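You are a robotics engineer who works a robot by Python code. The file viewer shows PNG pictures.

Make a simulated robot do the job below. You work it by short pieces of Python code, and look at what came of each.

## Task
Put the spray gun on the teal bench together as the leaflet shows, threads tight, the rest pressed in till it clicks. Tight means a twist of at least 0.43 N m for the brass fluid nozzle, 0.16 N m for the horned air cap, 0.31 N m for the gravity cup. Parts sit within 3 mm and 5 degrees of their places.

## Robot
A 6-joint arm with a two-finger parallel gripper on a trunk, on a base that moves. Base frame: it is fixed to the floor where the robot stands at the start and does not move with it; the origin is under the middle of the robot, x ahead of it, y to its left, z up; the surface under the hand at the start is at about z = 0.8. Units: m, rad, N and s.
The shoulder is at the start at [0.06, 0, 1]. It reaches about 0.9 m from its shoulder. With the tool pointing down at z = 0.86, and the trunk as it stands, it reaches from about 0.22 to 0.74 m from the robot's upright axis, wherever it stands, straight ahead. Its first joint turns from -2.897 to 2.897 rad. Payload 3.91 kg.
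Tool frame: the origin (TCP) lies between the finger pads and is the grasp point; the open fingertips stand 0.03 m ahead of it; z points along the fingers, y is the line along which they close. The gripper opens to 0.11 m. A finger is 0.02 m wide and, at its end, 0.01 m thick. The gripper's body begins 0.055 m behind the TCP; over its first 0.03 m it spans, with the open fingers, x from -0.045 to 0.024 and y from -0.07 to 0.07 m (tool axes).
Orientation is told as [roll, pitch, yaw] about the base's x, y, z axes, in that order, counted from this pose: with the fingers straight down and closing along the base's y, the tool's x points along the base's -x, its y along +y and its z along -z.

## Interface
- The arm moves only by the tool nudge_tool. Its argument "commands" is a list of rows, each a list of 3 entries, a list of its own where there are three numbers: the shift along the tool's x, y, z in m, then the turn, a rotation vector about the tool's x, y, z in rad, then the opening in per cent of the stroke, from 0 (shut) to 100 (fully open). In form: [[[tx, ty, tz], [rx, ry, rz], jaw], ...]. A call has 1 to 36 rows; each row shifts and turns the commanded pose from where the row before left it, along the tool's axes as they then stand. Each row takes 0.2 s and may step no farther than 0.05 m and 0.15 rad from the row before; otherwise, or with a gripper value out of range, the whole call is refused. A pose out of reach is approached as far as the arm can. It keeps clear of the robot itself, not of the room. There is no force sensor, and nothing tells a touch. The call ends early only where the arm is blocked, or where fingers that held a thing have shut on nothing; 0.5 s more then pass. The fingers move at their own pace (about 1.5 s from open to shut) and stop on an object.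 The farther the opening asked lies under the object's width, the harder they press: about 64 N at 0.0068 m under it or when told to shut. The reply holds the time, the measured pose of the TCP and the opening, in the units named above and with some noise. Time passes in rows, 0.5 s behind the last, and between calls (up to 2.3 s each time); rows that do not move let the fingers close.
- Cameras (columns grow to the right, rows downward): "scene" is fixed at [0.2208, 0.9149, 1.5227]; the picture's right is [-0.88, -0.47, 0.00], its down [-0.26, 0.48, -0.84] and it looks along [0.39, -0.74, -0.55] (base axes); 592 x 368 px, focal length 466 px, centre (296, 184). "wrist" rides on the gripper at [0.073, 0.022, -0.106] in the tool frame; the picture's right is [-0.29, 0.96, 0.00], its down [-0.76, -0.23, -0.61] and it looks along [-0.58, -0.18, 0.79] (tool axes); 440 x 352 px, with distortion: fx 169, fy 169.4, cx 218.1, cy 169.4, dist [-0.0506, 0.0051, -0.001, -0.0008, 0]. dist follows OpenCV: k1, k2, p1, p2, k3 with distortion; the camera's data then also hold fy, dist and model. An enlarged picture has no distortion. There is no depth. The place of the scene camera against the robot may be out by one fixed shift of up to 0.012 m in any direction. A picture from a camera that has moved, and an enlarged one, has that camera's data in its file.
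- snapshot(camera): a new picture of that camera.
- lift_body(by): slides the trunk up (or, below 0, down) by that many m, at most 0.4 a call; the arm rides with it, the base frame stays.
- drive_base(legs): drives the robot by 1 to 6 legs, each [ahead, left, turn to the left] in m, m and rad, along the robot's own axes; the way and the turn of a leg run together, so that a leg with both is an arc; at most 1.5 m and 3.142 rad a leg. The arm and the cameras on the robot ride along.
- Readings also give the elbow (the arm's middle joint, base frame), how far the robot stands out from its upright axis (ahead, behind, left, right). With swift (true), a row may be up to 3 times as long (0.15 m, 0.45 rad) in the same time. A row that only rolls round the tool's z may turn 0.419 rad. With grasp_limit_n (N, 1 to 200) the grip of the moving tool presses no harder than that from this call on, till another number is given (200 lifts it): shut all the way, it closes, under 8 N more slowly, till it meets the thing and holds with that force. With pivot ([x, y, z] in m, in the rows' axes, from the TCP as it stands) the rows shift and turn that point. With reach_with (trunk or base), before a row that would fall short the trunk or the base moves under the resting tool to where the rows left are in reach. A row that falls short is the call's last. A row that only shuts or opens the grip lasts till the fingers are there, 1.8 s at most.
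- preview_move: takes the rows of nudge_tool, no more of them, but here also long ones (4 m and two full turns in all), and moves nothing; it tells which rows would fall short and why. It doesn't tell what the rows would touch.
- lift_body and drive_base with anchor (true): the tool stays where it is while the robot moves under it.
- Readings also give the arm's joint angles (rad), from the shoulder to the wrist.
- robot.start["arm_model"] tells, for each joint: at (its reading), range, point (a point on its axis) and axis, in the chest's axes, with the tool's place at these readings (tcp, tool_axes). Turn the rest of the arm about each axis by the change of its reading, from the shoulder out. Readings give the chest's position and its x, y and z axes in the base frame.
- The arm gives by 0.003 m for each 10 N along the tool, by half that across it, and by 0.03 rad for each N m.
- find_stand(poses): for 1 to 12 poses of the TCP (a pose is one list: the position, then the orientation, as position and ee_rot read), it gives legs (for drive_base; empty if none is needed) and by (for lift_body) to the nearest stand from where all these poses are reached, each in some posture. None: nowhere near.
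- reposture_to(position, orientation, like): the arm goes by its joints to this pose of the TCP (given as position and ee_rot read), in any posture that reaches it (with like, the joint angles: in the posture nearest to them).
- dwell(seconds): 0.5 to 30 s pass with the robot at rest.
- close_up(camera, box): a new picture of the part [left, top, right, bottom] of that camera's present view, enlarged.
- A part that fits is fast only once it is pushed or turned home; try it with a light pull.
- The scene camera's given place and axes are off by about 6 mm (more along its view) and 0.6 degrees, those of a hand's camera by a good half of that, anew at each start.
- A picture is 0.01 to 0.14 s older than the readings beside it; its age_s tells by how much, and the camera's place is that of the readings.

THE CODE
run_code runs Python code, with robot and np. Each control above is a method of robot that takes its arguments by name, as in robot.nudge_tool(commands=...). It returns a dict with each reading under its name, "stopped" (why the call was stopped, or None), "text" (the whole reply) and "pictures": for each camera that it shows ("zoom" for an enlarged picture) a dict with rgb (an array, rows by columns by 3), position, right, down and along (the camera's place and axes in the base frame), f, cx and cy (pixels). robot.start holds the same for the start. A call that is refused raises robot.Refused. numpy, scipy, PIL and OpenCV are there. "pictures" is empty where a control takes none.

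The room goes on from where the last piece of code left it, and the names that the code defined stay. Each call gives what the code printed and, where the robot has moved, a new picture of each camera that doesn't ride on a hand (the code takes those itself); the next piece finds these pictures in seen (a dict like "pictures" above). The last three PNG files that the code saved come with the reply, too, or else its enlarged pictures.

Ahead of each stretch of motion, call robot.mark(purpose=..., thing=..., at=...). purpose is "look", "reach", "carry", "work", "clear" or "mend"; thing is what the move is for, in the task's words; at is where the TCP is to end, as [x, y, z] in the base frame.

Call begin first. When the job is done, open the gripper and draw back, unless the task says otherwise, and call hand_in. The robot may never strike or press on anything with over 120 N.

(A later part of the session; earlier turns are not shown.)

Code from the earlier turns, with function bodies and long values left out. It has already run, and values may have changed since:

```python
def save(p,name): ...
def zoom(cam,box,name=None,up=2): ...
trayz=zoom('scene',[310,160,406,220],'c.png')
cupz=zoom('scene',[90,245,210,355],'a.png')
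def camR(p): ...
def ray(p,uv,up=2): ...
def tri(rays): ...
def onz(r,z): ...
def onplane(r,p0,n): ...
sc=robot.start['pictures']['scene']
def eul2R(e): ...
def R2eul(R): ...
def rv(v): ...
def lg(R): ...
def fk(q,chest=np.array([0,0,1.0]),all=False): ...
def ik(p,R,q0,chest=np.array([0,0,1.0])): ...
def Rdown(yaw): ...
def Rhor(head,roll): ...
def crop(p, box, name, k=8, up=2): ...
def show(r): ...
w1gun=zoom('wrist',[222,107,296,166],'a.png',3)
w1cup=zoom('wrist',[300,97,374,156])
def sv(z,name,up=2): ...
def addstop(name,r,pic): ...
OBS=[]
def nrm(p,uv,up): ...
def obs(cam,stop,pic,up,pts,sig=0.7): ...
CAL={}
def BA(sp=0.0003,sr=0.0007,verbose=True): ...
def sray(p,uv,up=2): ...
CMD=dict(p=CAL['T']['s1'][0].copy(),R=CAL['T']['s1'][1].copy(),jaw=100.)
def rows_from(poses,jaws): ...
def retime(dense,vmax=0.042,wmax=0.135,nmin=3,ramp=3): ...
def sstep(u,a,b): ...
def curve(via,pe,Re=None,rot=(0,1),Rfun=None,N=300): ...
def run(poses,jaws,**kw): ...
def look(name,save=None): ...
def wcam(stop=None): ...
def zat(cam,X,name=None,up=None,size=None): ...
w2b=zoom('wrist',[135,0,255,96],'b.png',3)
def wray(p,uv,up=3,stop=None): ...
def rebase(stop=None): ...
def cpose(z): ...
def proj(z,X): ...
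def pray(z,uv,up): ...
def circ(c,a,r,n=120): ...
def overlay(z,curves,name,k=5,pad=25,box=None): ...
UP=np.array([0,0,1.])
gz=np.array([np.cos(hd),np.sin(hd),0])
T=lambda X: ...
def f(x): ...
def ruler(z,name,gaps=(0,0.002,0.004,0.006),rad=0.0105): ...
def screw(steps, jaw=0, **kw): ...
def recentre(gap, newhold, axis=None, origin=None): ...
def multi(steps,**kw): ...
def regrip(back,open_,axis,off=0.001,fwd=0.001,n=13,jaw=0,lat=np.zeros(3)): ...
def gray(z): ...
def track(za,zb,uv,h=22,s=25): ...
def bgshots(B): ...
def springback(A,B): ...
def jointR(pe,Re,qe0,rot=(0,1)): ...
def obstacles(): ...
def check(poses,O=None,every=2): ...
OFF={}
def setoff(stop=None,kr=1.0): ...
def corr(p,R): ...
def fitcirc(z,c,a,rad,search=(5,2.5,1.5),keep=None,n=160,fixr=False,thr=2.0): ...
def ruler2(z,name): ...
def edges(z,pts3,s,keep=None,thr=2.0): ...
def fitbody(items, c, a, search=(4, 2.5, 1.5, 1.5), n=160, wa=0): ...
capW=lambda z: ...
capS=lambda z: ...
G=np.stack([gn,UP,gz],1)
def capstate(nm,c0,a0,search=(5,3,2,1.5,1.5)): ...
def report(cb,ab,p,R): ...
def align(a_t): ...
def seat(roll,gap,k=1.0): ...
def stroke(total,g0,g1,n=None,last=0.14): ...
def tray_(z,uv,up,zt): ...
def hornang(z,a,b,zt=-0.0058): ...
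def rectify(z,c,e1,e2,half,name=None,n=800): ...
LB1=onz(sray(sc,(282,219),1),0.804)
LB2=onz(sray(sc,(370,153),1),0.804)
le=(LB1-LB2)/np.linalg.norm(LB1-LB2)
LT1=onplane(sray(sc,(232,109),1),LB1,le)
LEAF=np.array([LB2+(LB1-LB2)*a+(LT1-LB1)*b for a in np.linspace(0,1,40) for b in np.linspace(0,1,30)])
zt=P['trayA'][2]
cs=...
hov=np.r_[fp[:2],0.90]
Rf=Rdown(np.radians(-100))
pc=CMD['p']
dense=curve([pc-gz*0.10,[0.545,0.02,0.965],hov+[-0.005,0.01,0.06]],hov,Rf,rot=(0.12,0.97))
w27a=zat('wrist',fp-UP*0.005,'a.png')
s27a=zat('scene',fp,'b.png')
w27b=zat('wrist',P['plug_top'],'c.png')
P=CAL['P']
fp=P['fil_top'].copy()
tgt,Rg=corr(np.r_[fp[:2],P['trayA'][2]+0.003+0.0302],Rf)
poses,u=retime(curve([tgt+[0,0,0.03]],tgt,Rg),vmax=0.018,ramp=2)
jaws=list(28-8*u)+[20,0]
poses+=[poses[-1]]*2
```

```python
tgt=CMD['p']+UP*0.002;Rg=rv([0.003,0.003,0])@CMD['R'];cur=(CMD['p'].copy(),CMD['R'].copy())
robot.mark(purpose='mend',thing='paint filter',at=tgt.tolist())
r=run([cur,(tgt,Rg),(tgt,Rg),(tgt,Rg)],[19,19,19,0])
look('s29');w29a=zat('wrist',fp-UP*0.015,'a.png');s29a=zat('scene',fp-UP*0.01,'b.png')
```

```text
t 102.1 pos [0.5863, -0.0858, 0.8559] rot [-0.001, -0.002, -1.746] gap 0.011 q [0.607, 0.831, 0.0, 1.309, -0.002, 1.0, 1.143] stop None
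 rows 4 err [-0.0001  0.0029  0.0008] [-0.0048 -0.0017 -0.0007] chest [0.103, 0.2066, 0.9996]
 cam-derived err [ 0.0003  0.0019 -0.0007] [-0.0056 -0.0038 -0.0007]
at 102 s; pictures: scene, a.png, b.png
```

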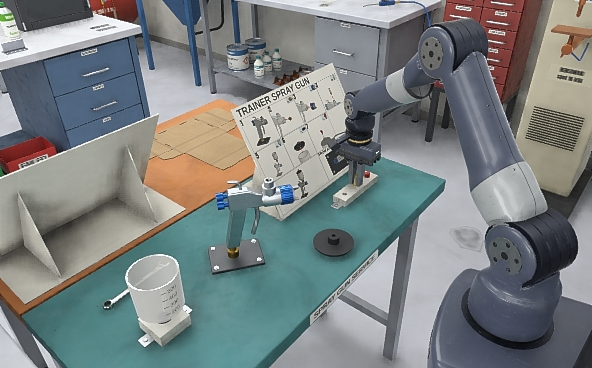

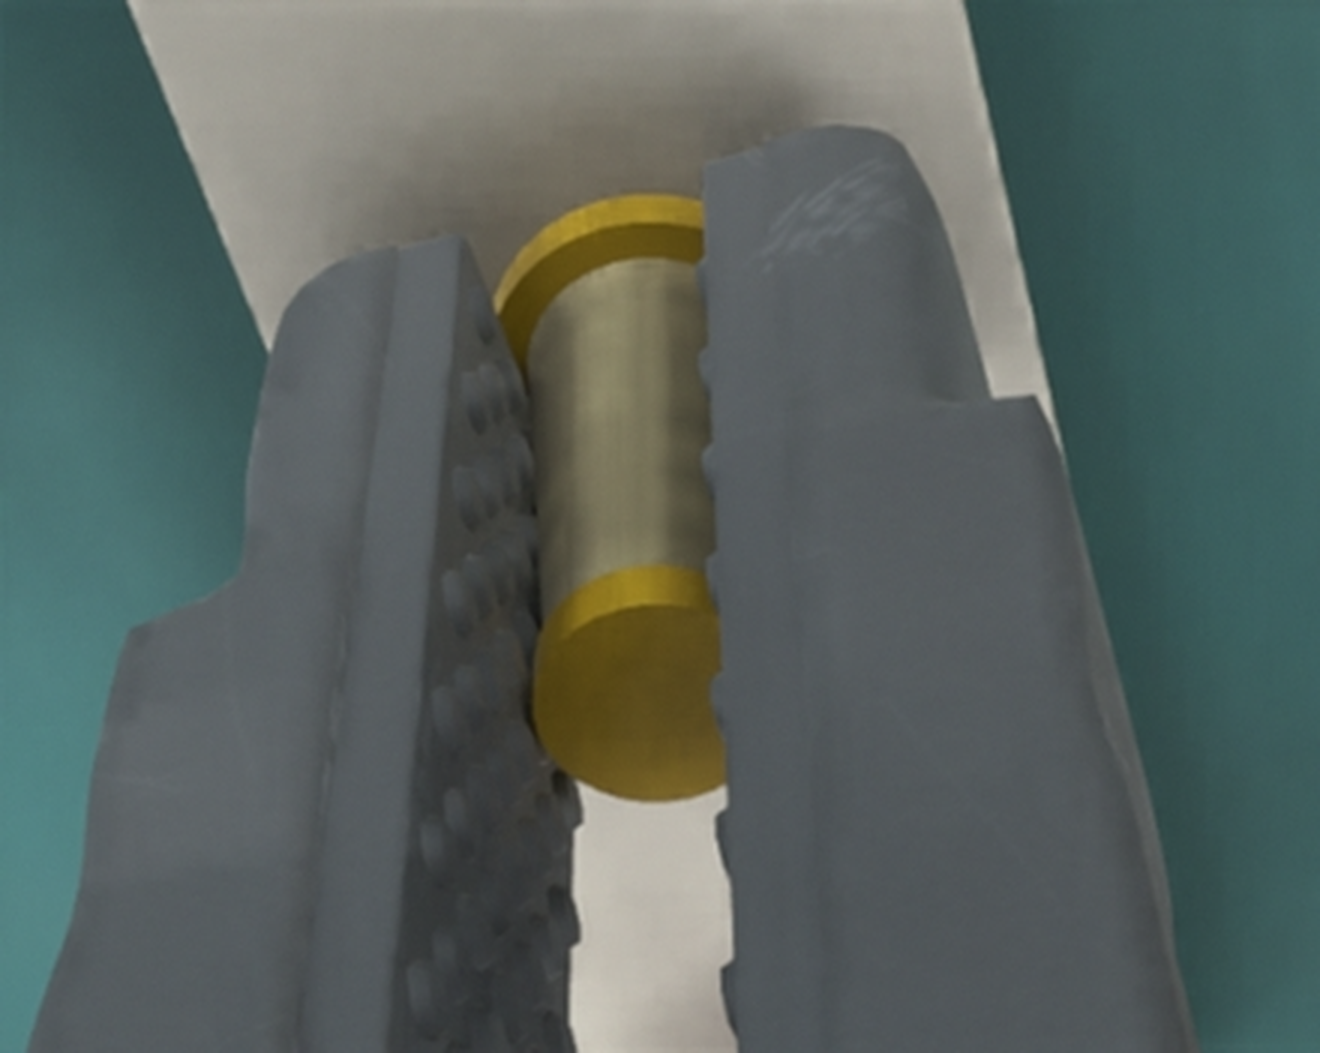

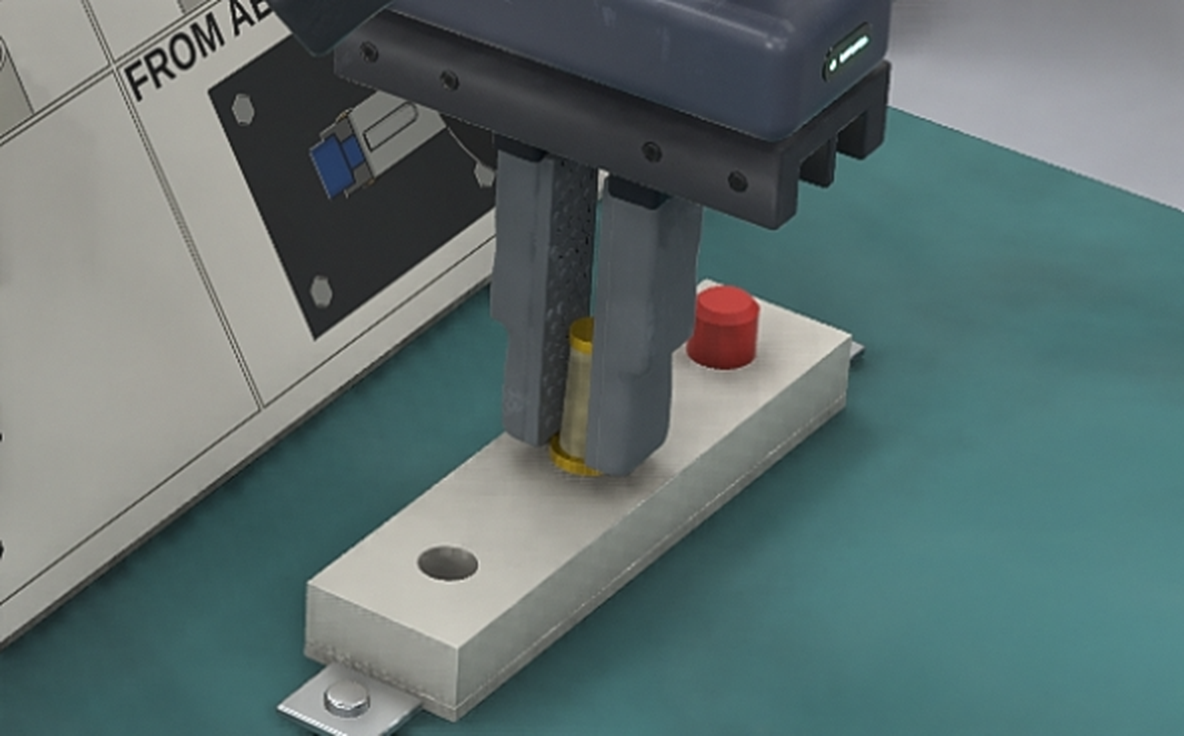

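```python
IN=P['inlet'].copy();Ri=Rdown(np.radians(-58));pc=CMD['p'];hov=IN+UP*0.062
OFF['p']=np.array([0,0.001,0]);OFF['w']=np.array([-0.004,-0.002,0])
hv,Rv=corr(hov,Ri)
dense=curve([pc+[0,0,0.13],[0.615,0.04,1.09],hv+[-0.003,-0.015,0.04]],hv,Rv,rot=(0.15,0.9))
poses,u=retime(dense,vmax=0.04,ramp=4);check(poses,np.vstack([LEAF,obstacles()]))
print(robot.preview_move(commands=rows_from(poses,[0]*len(poses)))['text'])
robot.mark(purpose='carry',thing='paint filter',at=(IN+UP*0.035).tolist())
r=run(poses,0)
look('s30');w30a=zat('wrist',IN+UP*0.028,'a.png');s30a=zat('scene',IN+UP*0.018,'b.png')
```

```text
0 [ 0.586 -0.089  0.864] [0.61 0.82 0.   1.3  0.   1.03 1.14] 0.0 low 0.819 near 0.047
2 [ 0.587 -0.085  0.911] [0.6  0.75 0.   1.27 0.   1.13 1.14] 0.0 low 0.866 near 0.07
4 [ 0.592 -0.066  0.983] [0.57 0.64 0.   1.21 0.   1.3  1.13] 0.0 low 0.938 near 0.104
6 [ 0.602 -0.021  1.04 ] [0.48 0.56 0.   1.16 0.   1.43 1.05] 0.0 low 0.995 near 0.132
8 [0.617 0.042 1.077] [0.35 0.51 0.   1.13 0.   1.51 0.96] 0.0 low 1.032 near 0.149
10 [0.636 0.112 1.093] [0.2  0.5  0.   1.09 0.   1.56 0.91] 0.0 low 1.048 near 0.118
12 [0.657 0.184 1.089] [0.05 0.53 0.   1.05 0.   1.56 0.97] 0.0 low 1.044 near 0.066
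14 [0.667 0.221 1.065] [-0.03  0.57  0.    1.06  0.    1.51  1.04] 0.0 low 1.02 near 0.026
15 [0.668 0.226 1.057] [-0.04  0.58  0.    1.08  0.    1.49  1.05] 0.0 low 1.012 near 0.017
every row is in reach
t 106.0 pos [0.6705, 0.2287, 1.0556] rot [0.0, 0.003, -1.013] gap 0.0109 q [-0.037, 0.585, 0.0, 1.068, 0.003, 1.489, 1.054] stop None
 rows 16 err [ 0.0024  0.0031 -0.0012] [-0.0015 -0.0004 -0.0007] chest [0.1032, 0.2073, 0.9996]
 cam-derived err [ 0.0016  0.0045 -0.0005] [-0.0013  0.0019  0.0003]
at 106 s; pictures: scene, a.png, b.png
```

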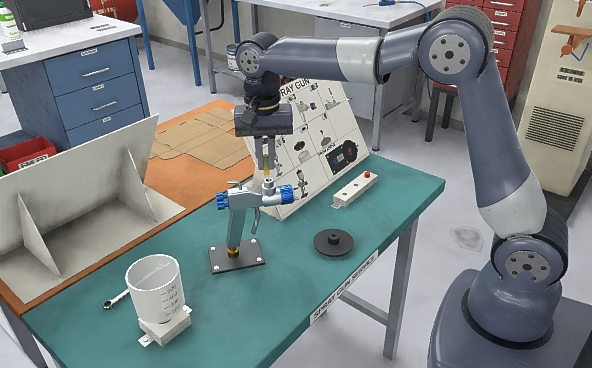

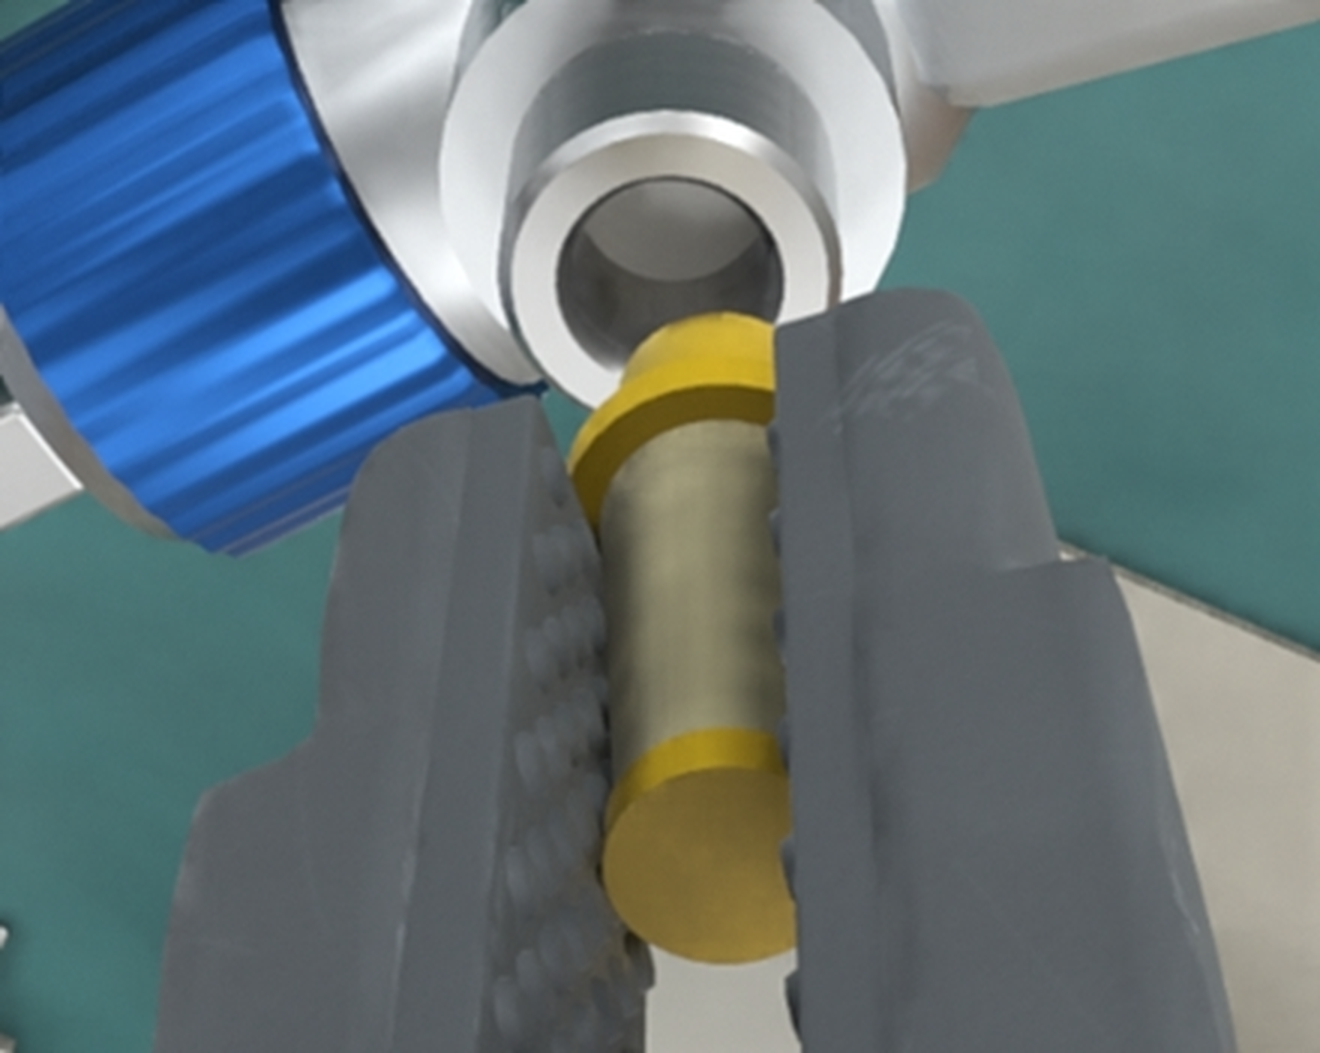

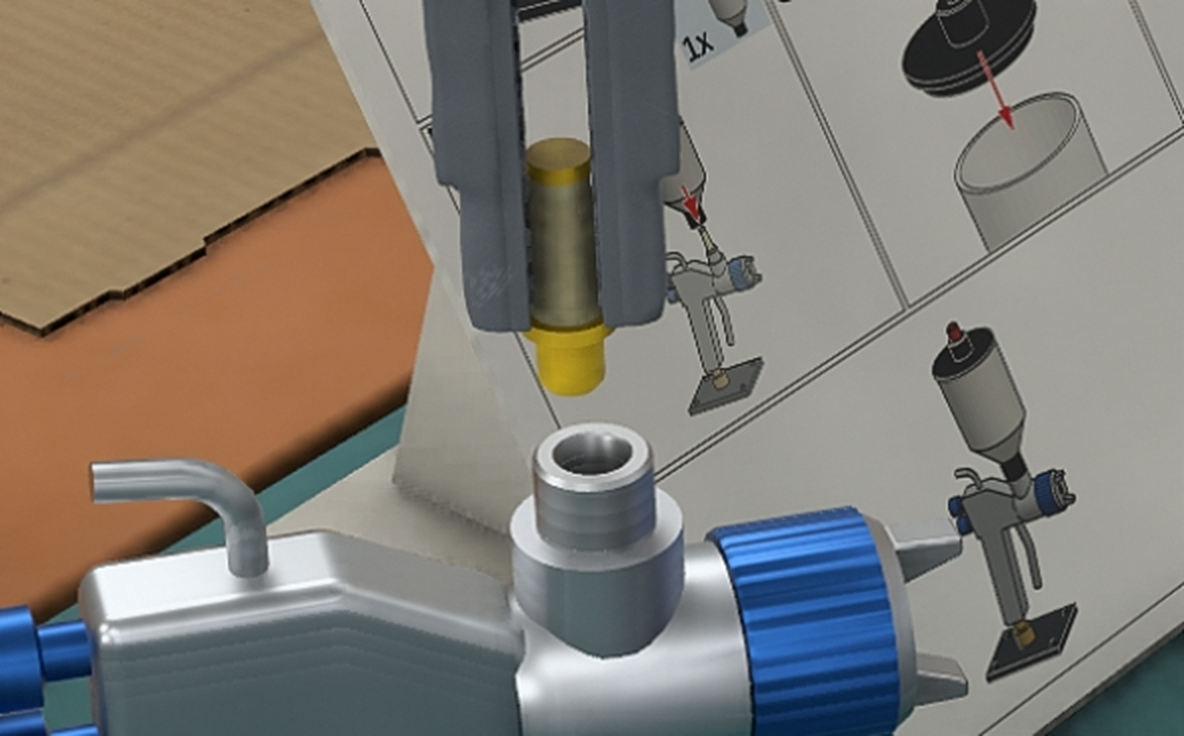

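```python
c_,r_,uvw=fitcirc(w30a,onz(pray(w30a,(670,282),3),IN[2]),UP,0.0066,search=(3,1.5,1.5),keep=lambda uv:uv[:,1]<103+(215-uv[:,0]).clip(0,12))
c_,r_,uvs=fitcirc(s30a,onz(pray(s30a,(592,453),2),IN[2]),UP,0.0066,search=(2,1.5))
c_,r_,uv1=fitcirc(w1gun,IN,UP,0.0066,search=(2,1.5))
OBS[:]=[o for o in OBS if o[2]!='inlet']
obs('w','s30',w30a,1,{'inlet':uvw},0.4);obs('s',None,s30a,1,{'inlet':uvs},0.4);obs('w','s1',w1gun,1,{'inlet':uv1},0.5)
zt_=CAL['T']['s30'][0][2]-0.002
c_,r_,uvw=fitcirc(w30a,onz(pray(w30a,(727,865),3),zt_),UP,0.0056,search=(3,1.5,1.5),keep=lambda uv:uv[:,0]<256)
c_,r_,uvs=fitcirc(s30a,onz(pray(s30a,(558,153),2),zt_),UP,0.0056,search=(1.5,1.5),keep=lambda uv:abs(uv[:,0]-279)<13,fixr=True)
obs('w','s30',w30a,1,{'filH':uvw},0.4);obs('s',None,s30a,1,{'filH':uvs},0.4)
obs('w','s30',w30a,3,{('F',1,-1):(537,395),('F',1,1):(773,324)},1.5)
obs('s','s30',s30a,2,{('F',1,1):(529,332),('F',1,-1):(605,328)},1.5)
BA(0.0008,0.0012,verbose=False);P=CAL['P'];IN=P['inlet'].copy();p,R=CAL['T']['s30'];setoff()
print(IN,'filter top',R.T@(P['filH']-p),'inlet in tool',R.T@(IN-p))
filM=[(0,0.0056),(0.030,0.0085),(0.033,0.0085),(0.045,0.006)]
cs=[circ(P['filH']+R[:,2]*h,R[:,2],rad,36) for h,rad in filM]+[circ(IN,UP,0.0066,36),circ(IN-UP*0.012,UP,0.015,50)]
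overlay(w30a,cs,'a.png');overlay(s30a,cs,'b.png',pad=10)
```

```text
fit n 102 med 0.1 r 0.00692 uv [223.3515  94.5963]
  fit n 152 med 0.11 r 0.0069 uv [296.2419 226.6338]
  fit n 160 med 0.1 r 0.00677 uv [170.2703 242.8651]
  fit n 96 med 0.12 r 0.0055 uv [241.9143 289.4268]
  fit n 90 med 0.13 r 0.0056 uv [279.0404  76.8862]
true-cmd [ 0.0023  0.0032 -0.0008] [-0.0017  0.0013  0.0001]
[0.6683 0.2265 0.9947] filter top [-0.002   0.0001  0.0019] inlet in tool [-0.0011 -0.0028  0.0612]
a.png box [120, 0, 327, 346] k 3
b.png box [244, 58, 350, 289] k 4
at 106 s; pictures: a.png, b.png
```

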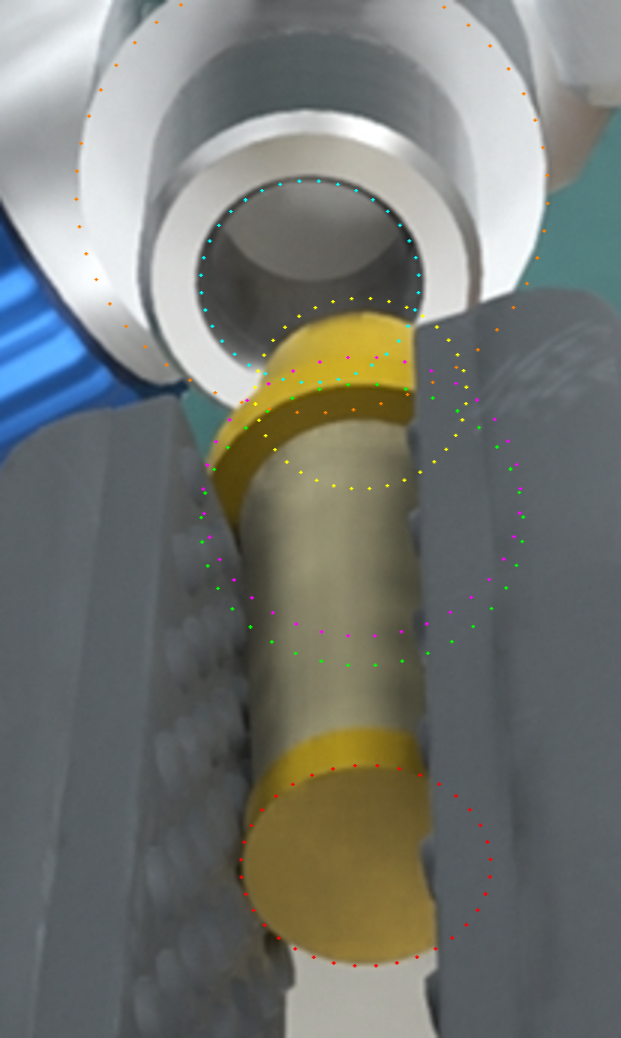

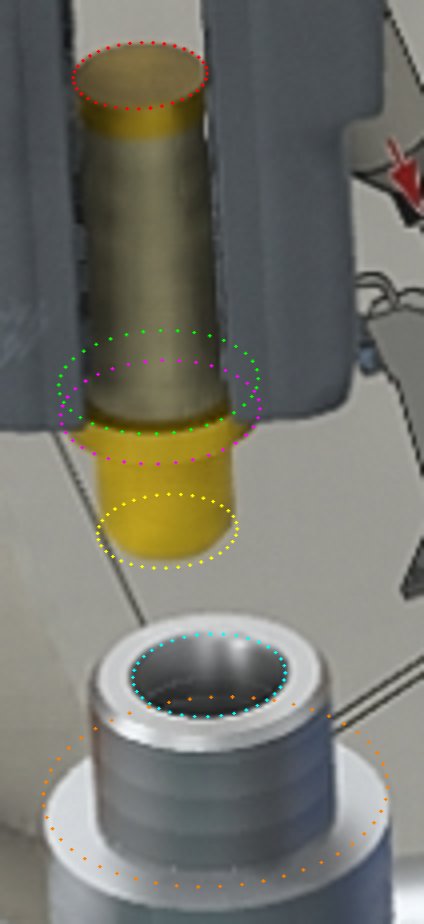

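```python
hold=np.array([-0.002,0.0,0.0349])
def vseat(S,R,gap): return corr(S+UP*gap-R@hold,R)
poses=[vseat(IN,Ri,g) for g in (0.022,0.017,0.0143)]
robot.mark(purpose='carry',thing='paint filter',at=(IN+UP*0.035).tolist())
r=run(poses,0)
look('s31');w31a=zat('wrist',IN+UP*0.018,'a.png');s31a=zat('scene',IN+UP*0.018,'b.png')
```

```text
t 107.0 pos [0.6675, 0.227, 1.0448] rot [0.0, 0.003, -1.013] gap 0.0109 q [-0.037, 0.581, 0.0, 1.11, 0.003, 1.452, 1.052] stop None
 rows 3 err [0.0025 0.002  0.    ] [ 0.0009  0.0028 -0.0006] chest [0.1032, 0.2074, 0.9996]
 cam-derived err [ 0.0017  0.0023 -0.0012] [ 0.0013  0.0042 -0.0011]
at 107 s; pictures: scene, a.png, b.png
```

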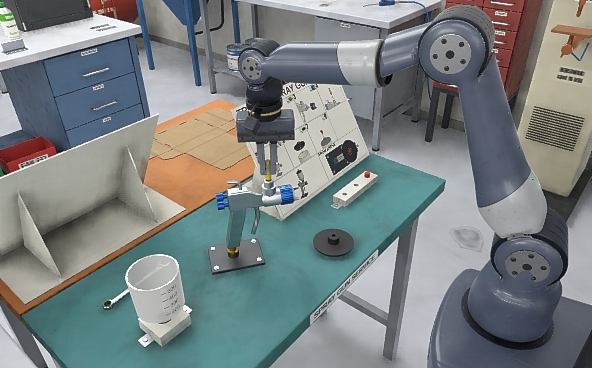

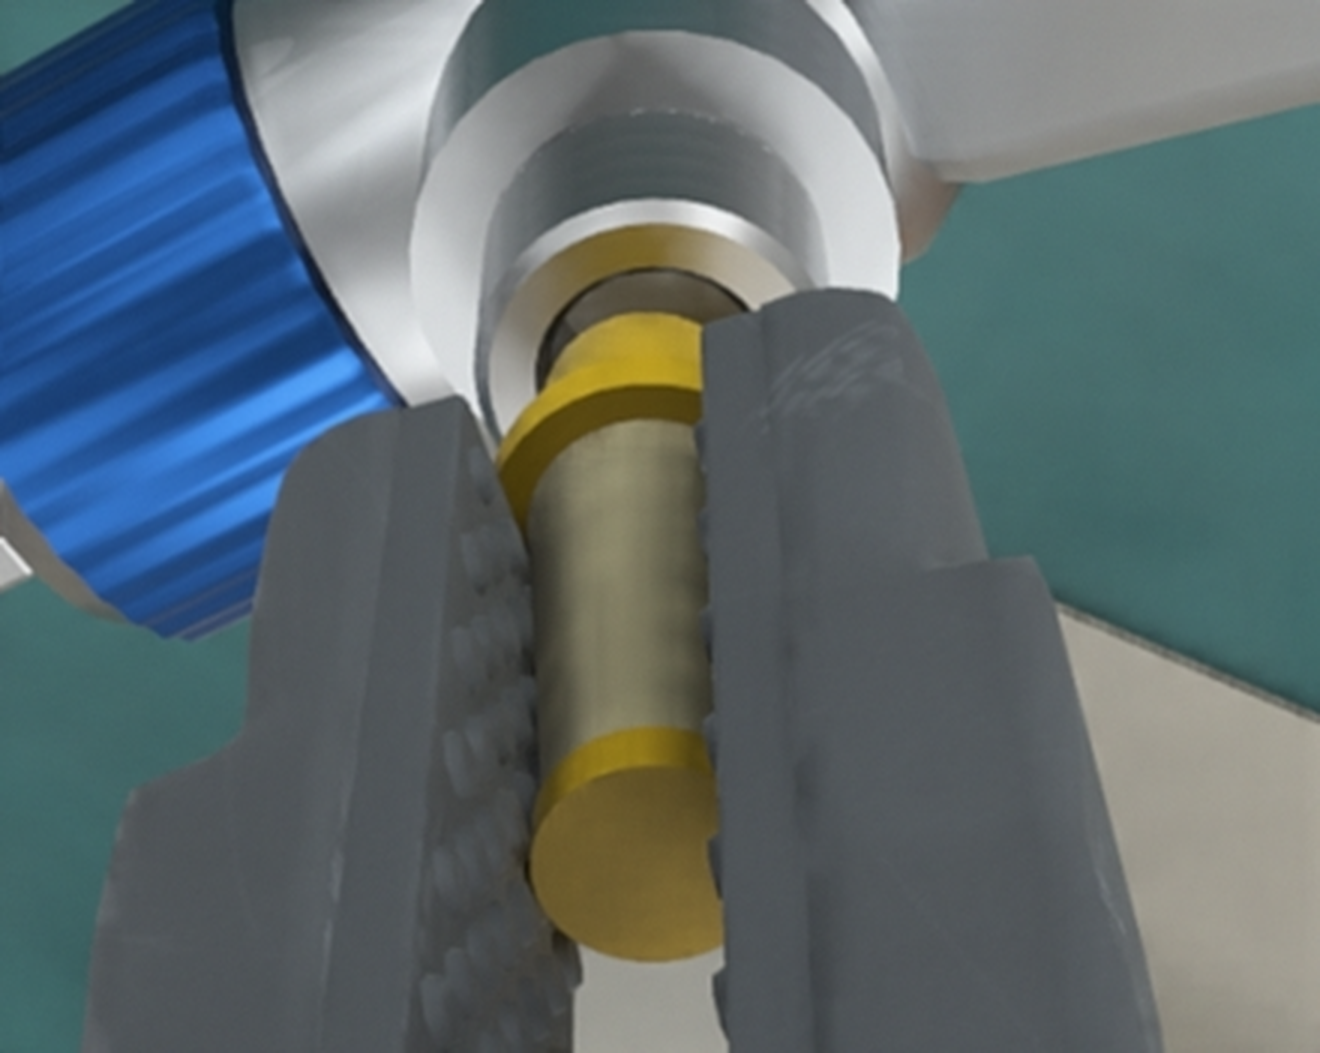

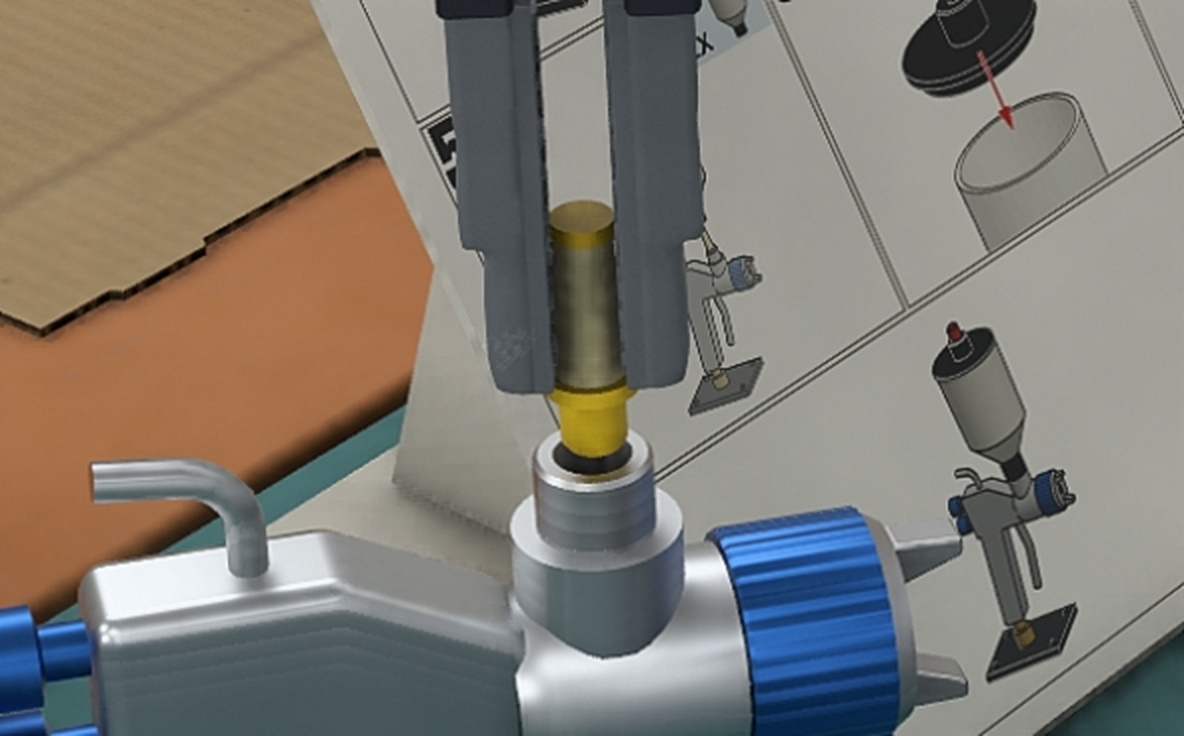

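```python
def ztool(z,X):
    v=(np.atleast_2d(X)-CAL['Mp'])@CAL['MR'];return v[:,:2]/v[:,2:]*z['f']+[z['cx'],z['cy']]
c_,r_,uvw=fitcirc(w31a,onz(pray(w31a,(654,378),3),IN[2]),UP,0.0069,search=(2,1.5,1.5),keep=lambda uv:uv[:,1]<100+(215-uv[:,0]).clip(0,25),fixr=True)
zt_=CAL['T']['s31'][0][2]-0.002
c_,r_,uvf=fitcirc(w31a,onz(pray(w31a,(655,866),3),zt_),UP,0.0056,search=(3,1.5,1.5),keep=lambda uv:uv[:,0]<233)
c_,r_,uvs=fitcirc(s31a,onz(pray(s31a,(582,216),2),zt_),UP,0.0056,search=(1.5,1.5),keep=lambda uv:abs(uv[:,0]-291)<13,fixr=True)
obs('w','s31',w31a,1,{'inlet':uvw,'filH2':uvf},0.4);obs('s',None,s31a,1,{'filH2':uvs},0.4)
obs('s','s31',s31a,2,{('F',1,1):(552.5,394),('F',1,-1):(628,390)},1.5)
BA(0.0008,0.0012,verbose=False);P=CAL['P'];IN=P['inlet'].copy();p,R=CAL['T']['s31'];setoff()
end=P['filH2']+R[:,2]*0.045;print('filter top',R.T@(P['filH2']-p),'shank end - inlet',end-IN)
d=IN-end;d[2]=0
if np.linalg.norm(d)<0.0015:
    g0=(end-IN)[2]+0.012;pc=CMD['p'].copy();Rc=CMD['R'].copy()
    fz=lambda g:(pc+d+UP*(g-g0),Rc)
    poses=[fz(g) for g in (0.0125,0.010,0.007,0.004,0.002,0,-0.0015,-0.003,-0.003)]
    robot.mark(purpose='work',thing='paint filter',at=(IN+UP*0.035).tolist())
    r=run(poses,0)
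    look('s32');w32a=zat('wrist',IN+UP*0.01,'a.png');s32a=zat('scene',IN+UP*0.018)
    def ruler3(z,name):
        cs=[circ(IN+UP*g,UP,0.0085,24) for g in (0,0.003)]+[circ(IN+UP*0.033,UP,0.0056,20)];c=proj(z,IN)[0]
        overlay(z,cs,name,box=[int(c[0]-55),int(c[1]-105),int(c[0]+55),int(c[1]+30)])
    ruler3(s32a,'b.png')
```

```text
fit n 59 med 0.12 r 0.0069 uv [218.6018 126.1724]
  fit n 97 med 0.12 r 0.00548 uv [217.5836 288.871 ]
  fit n 92 med 0.12 r 0.0056 uv [290.7109 108.455 ]
true-cmd [ 0.002   0.0028 -0.0007] [ 0.0015  0.0038 -0.0009]
filter top [-0.0018  0.0001  0.0018] shank end - inlet [-0.0005  0.0002  0.0026]
t 108.9 pos [0.6666, 0.2275, 1.0299] rot [0.002, -0.003, -1.013] gap 0.0109 q [-0.037, 0.59, 0.0, 1.141, 0.0, 1.407, 1.052] stop None
 rows 9 err [0.0011 0.0027 0.0028] [-0.0032 -0.002  -0.0006] chest [0.1021, 0.2071, 1.0]
 cam-derived err [0.0012 0.0041 0.0028] [-0.002  -0.0025  0.0011]
b.png box [241, 121, 351, 256] k 8
at 109 s; pictures: scene, a.png, b.png
```

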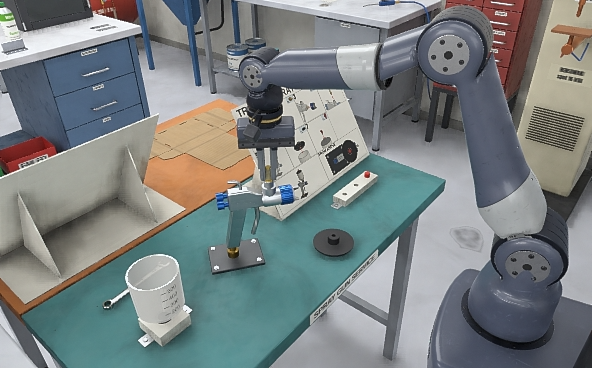

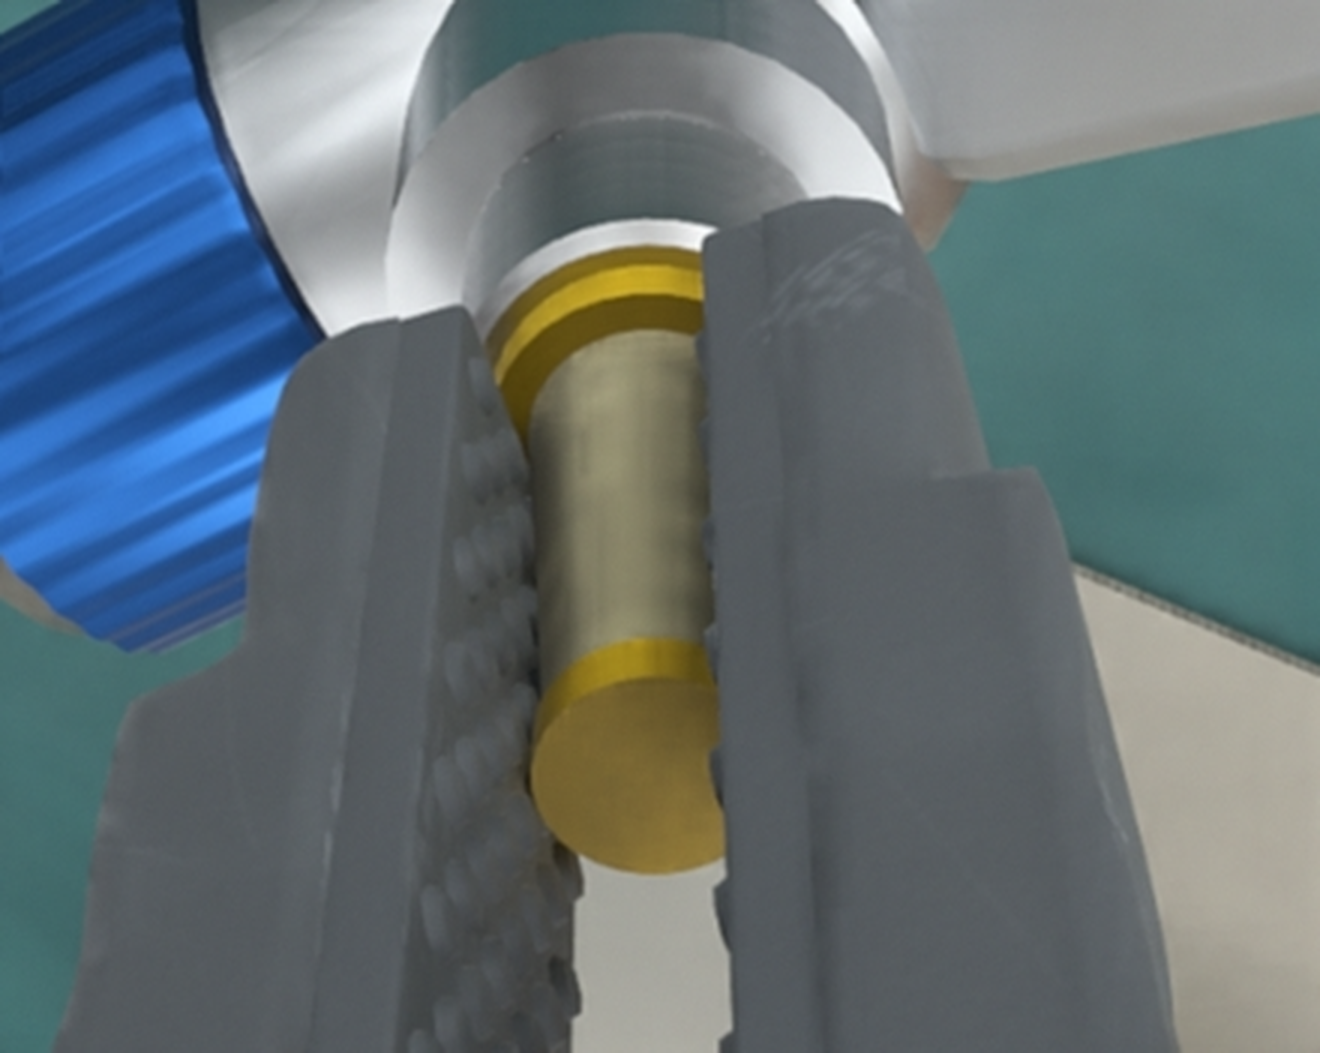

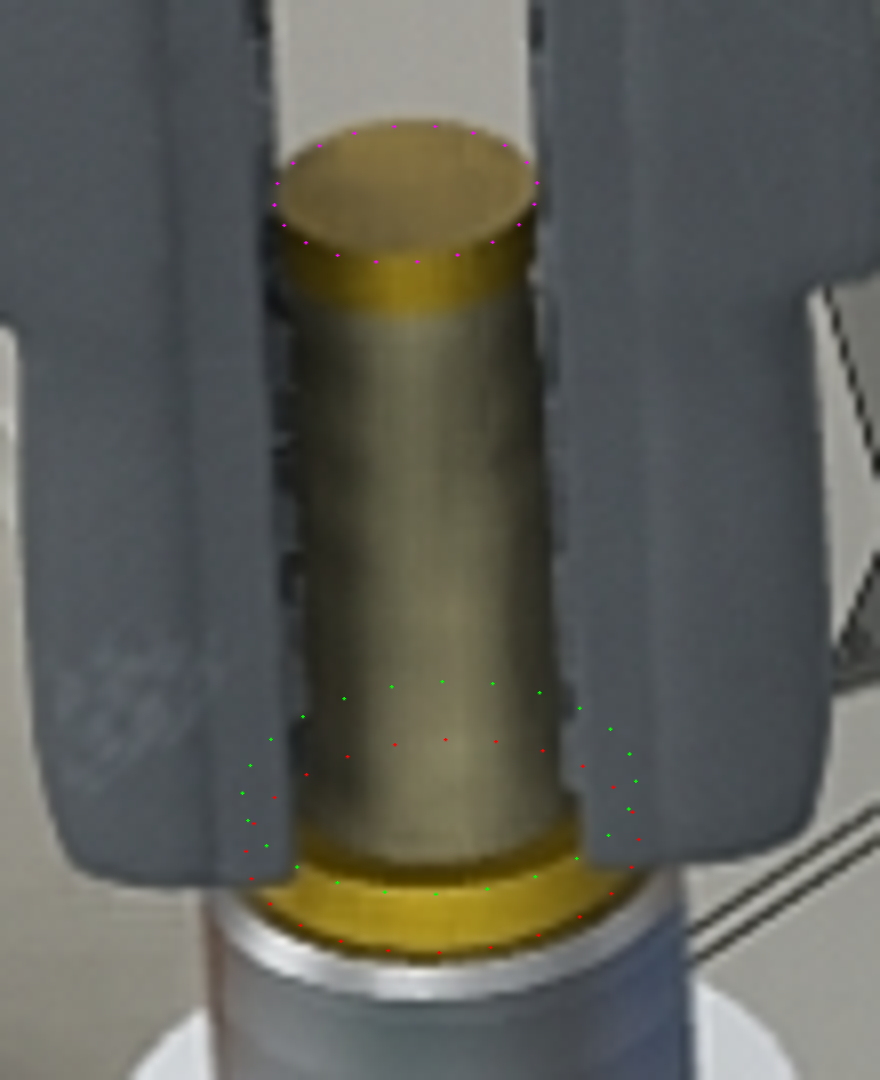

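```python
def filtop(z):
    c,rr,uv=fitcirc(z,IN+UP*0.0332,UP,0.0056,search=(3,1.5,1.5),keep=lambda uv:abs(uv[:,0]-proj(z,IN+UP*0.033)[0,0])<13,fixr=True)
    u0,u1=proj(z,[IN+UP*0.033,IN+UP*0.034]);return (uv-u0)@(u1-u0)/((u1-u0)@(u1-u0))
print('mm above flush',filtop(s32a))
robot.mark(purpose='work',thing='paint filter',at=(IN+UP*0.035).tolist())
r=run([fz(g) for g in (-0.0047,-0.0064,-0.0064)],0)
s33a=zat('scene',IN+UP*0.018);print('pressed',filtop(s33a));ruler3(s33a,'a.png')
r=run([fz(g) for g in (-0.002,0.0005,0.0018,0.0018)],0)
look('s34');s34a=zat('scene',IN+UP*0.018);print('pulled',filtop(s34a));ruler3(s34a,'b.png')
```

```text
fit n 93 med 0.12 r 0.0056 uv [291.799  144.4089]
mm above flush 0.32626385293647786
t 109.6 pos [0.6665, 0.2275, 1.0299] rot [0.004, -0.007, -1.011] gap 0.0109 q [-0.038, 0.588, 0.0, 1.145, -0.002, 1.403, 1.054] stop None
 rows 3 err [0.001  0.0027 0.0062] [-0.0055 -0.0059  0.0014] chest [0.1021, 0.2071, 1.0]
  fit n 93 med 0.12 r 0.0056 uv [291.8722 144.3717]
pressed 0.33937393198064775
a.png box [241, 121, 351, 256] k 8
t 110.5 pos [0.6666, 0.2275, 1.0299] rot [0.004, -0.003, -1.014] gap 0.0109 q [-0.037, 0.586, 0.0, 1.145, 0.0, 1.405, 1.054] stop None
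 rows 4 err [ 0.0011  0.0027 -0.002 ] [-0.0021 -0.0037 -0.0016] chest [0.1035, 0.2072, 0.9986]
 cam-derived err [ 0.0013  0.0041 -0.0019] [-0.002  -0.0034  0.0006]
  fit n 92 med 0.13 r 0.0056 uv [291.6818 144.335 ]
pulled 0.35813637239650276
b.png box [241, 121, 351, 256] k 8
at 111 s; pictures: scene, a.png, b.png
```

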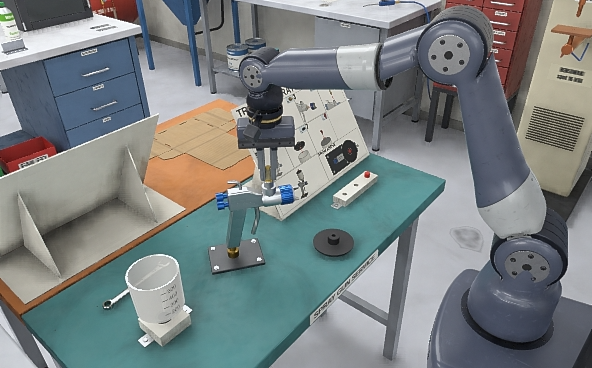

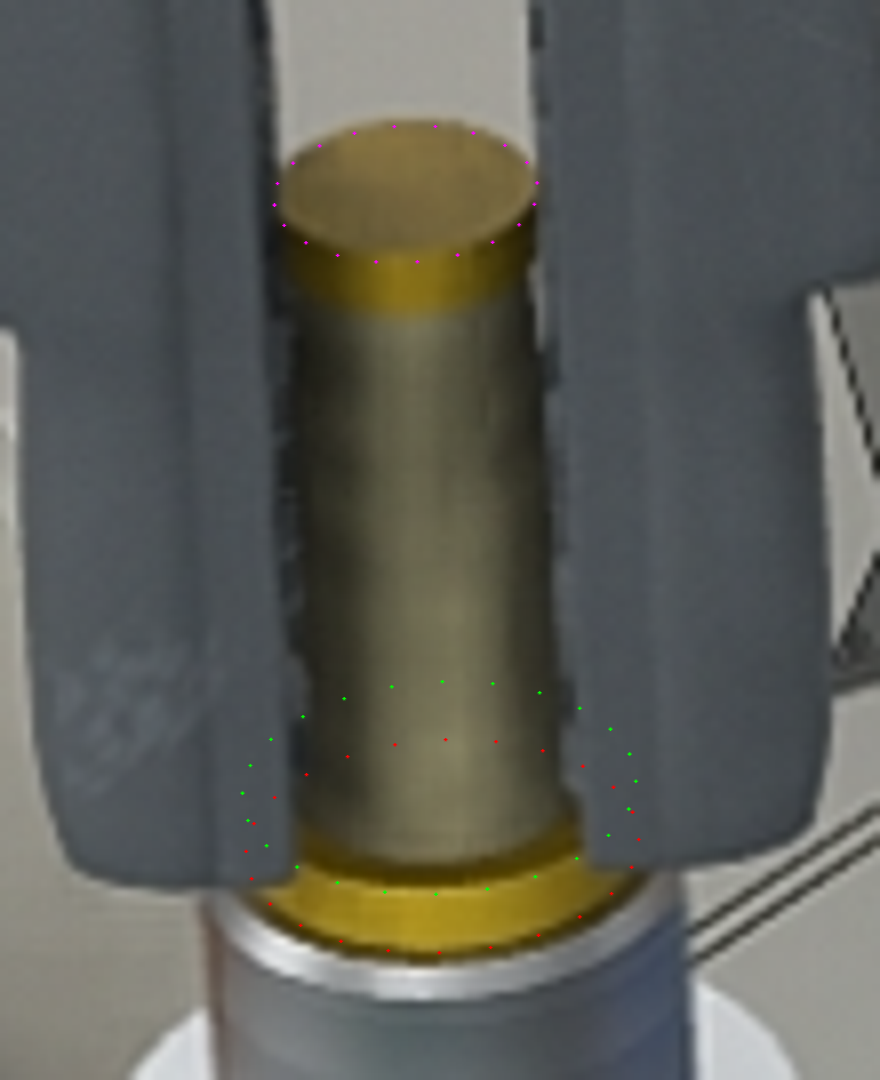

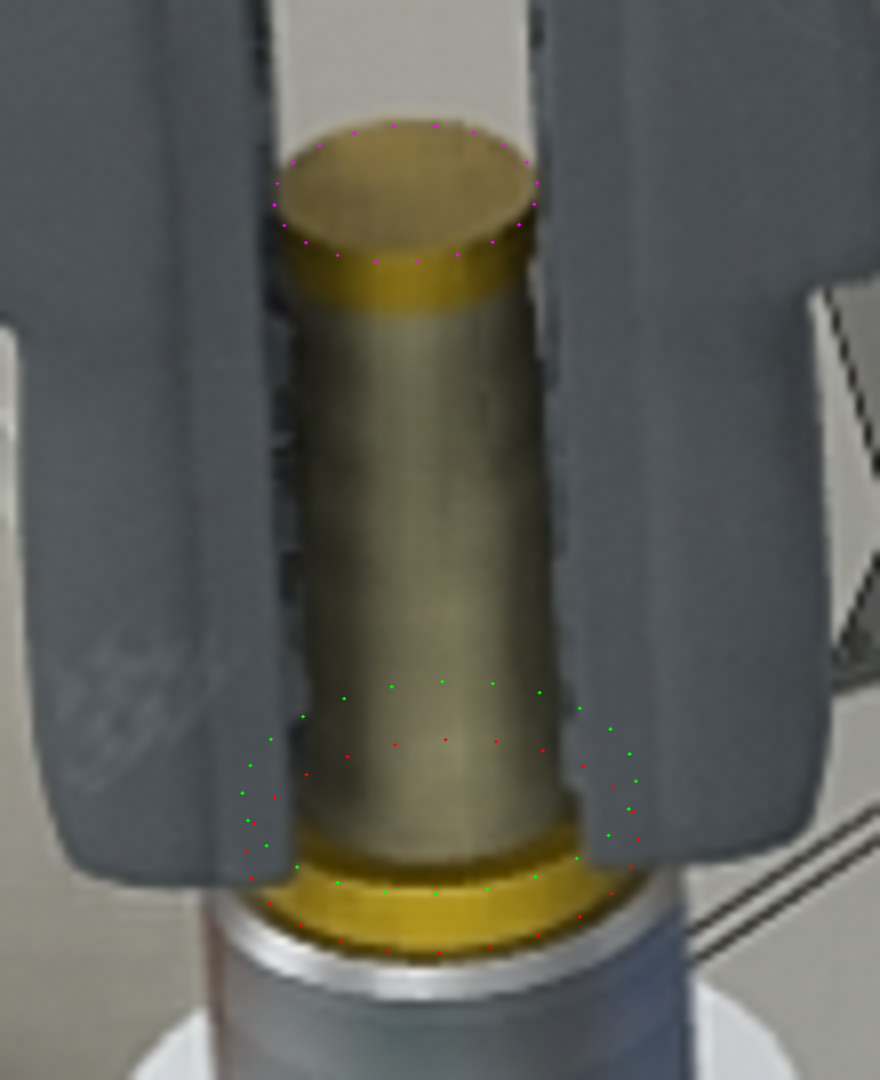

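```python
c0=tri([pray(cupz,(607,186),2),pray(w1cup,(856,664),3)])[0];print(c0)
for z_ in (cupz,w1cup): print(fitcirc(z_,c0,UP,0.0465,search=(8,4,2.5)))
ca_,ra_,ua=fitcirc(cupz,c0,UP,0.0475,search=(6,3,1.5));cb_,rb_,ub=fitcirc(w1cup,c0,UP,0.0475,search=(6,3,1.5))
CUP,e_=tri([pray(cupz,ua,1),pray(w1cup,ub,1)]);print(CUP,e_)
cs=[circ(CUP,UP,0.046,90),circ(CUP,UP,0.043,90),circ(CUP-UP*0.085,UP,0.045,60),circ(CUP-UP*0.115,UP,0.012,30)]
overlay(cupz,cs,'a.png');overlay(w1cup,cs,'b.png')
for chz in (1.0,1.07):
    ch=np.array([0.103,0.207,chz])
    for p_ in (CUP,CUP+UP*0.06,IN+UP*0.19,IN+UP*0.225): print(chz,p_,*ik(p_,Rdown(np.radians(50)),[-0.3,0.8,0,0.9,0,1.4,-0.5],ch))
```

```text
[0.74   0.5144 0.9423]
  fit n 158 med 0.12 r 0.04655 uv [304.4897  90.0636]
(array([0.7406, 0.5134, 0.9441]), np.float64(0.046545606644233586), array([304.4897,  90.0636]))
  fit n 159 med 0.11 r 0.04651 uv [282.8614 226.4018]
(array([0.741 , 0.5125, 0.9435]), np.float64(0.04650578213358566), array([282.8614, 226.4018]))
  fit n 159 med 0.12 r 0.04654 uv [304.4807  90.0609]
  fit n 158 med 0.12 r 0.0465 uv [282.8544 226.407 ]
[0.7413 0.5128 0.9431] [0.0001, 0.0001]
a.png box [189, 6, 438, 288] k 3
b.png box [87, 61, 408, 327] k 3
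1.0 [0.7413 0.5128 0.9431] [-0.4867  1.1432  0.      0.4295 -0.0001  1.5694 -0.386 ] 6.72372445243896e-15
1.0 [0.7413 0.5128 1.0031] [-0.4867  1.1426  0.      0.2525 -0.0001  1.7469 -0.386 ] 1.555922603327924e-11
1.0 [0.6684 0.2263 1.1847] [-0.0392  0.5855  0.      0.6892 -0.0003  1.8672 -0.8336] 2.2126902757115122e-14
1.0 [0.6684 0.2263 1.2197] [-0.0393  0.6221  0.      0.5243 -0.0004  1.9955 -0.8337] 1.2768538839439727e-11
1.07 [0.7413 0.5128 0.9431] [-0.4867  1.1965  0.      0.5351 -0.0001  1.4105 -0.386 ] 4.801512266841399e-15
1.07 [0.7413 0.5128 1.0031] [-0.4867  1.1481  0.      0.4497 -0.0001  1.5442 -0.386 ] 5.8363327361161185e-15
1.07 [0.6684 0.2263 1.1847] [-0.0392  0.5631  0.      0.932  -0.0003  1.6468 -0.8336] 1.2312300567332023e-09
1.07 [0.6684 0.2263 1.2197] [-0.0392  0.5675  0.      0.8214 -0.0003  1.7529 -0.8336] 1.121960403557407e-15
at 111 s; pictures: a.png, b.png
```

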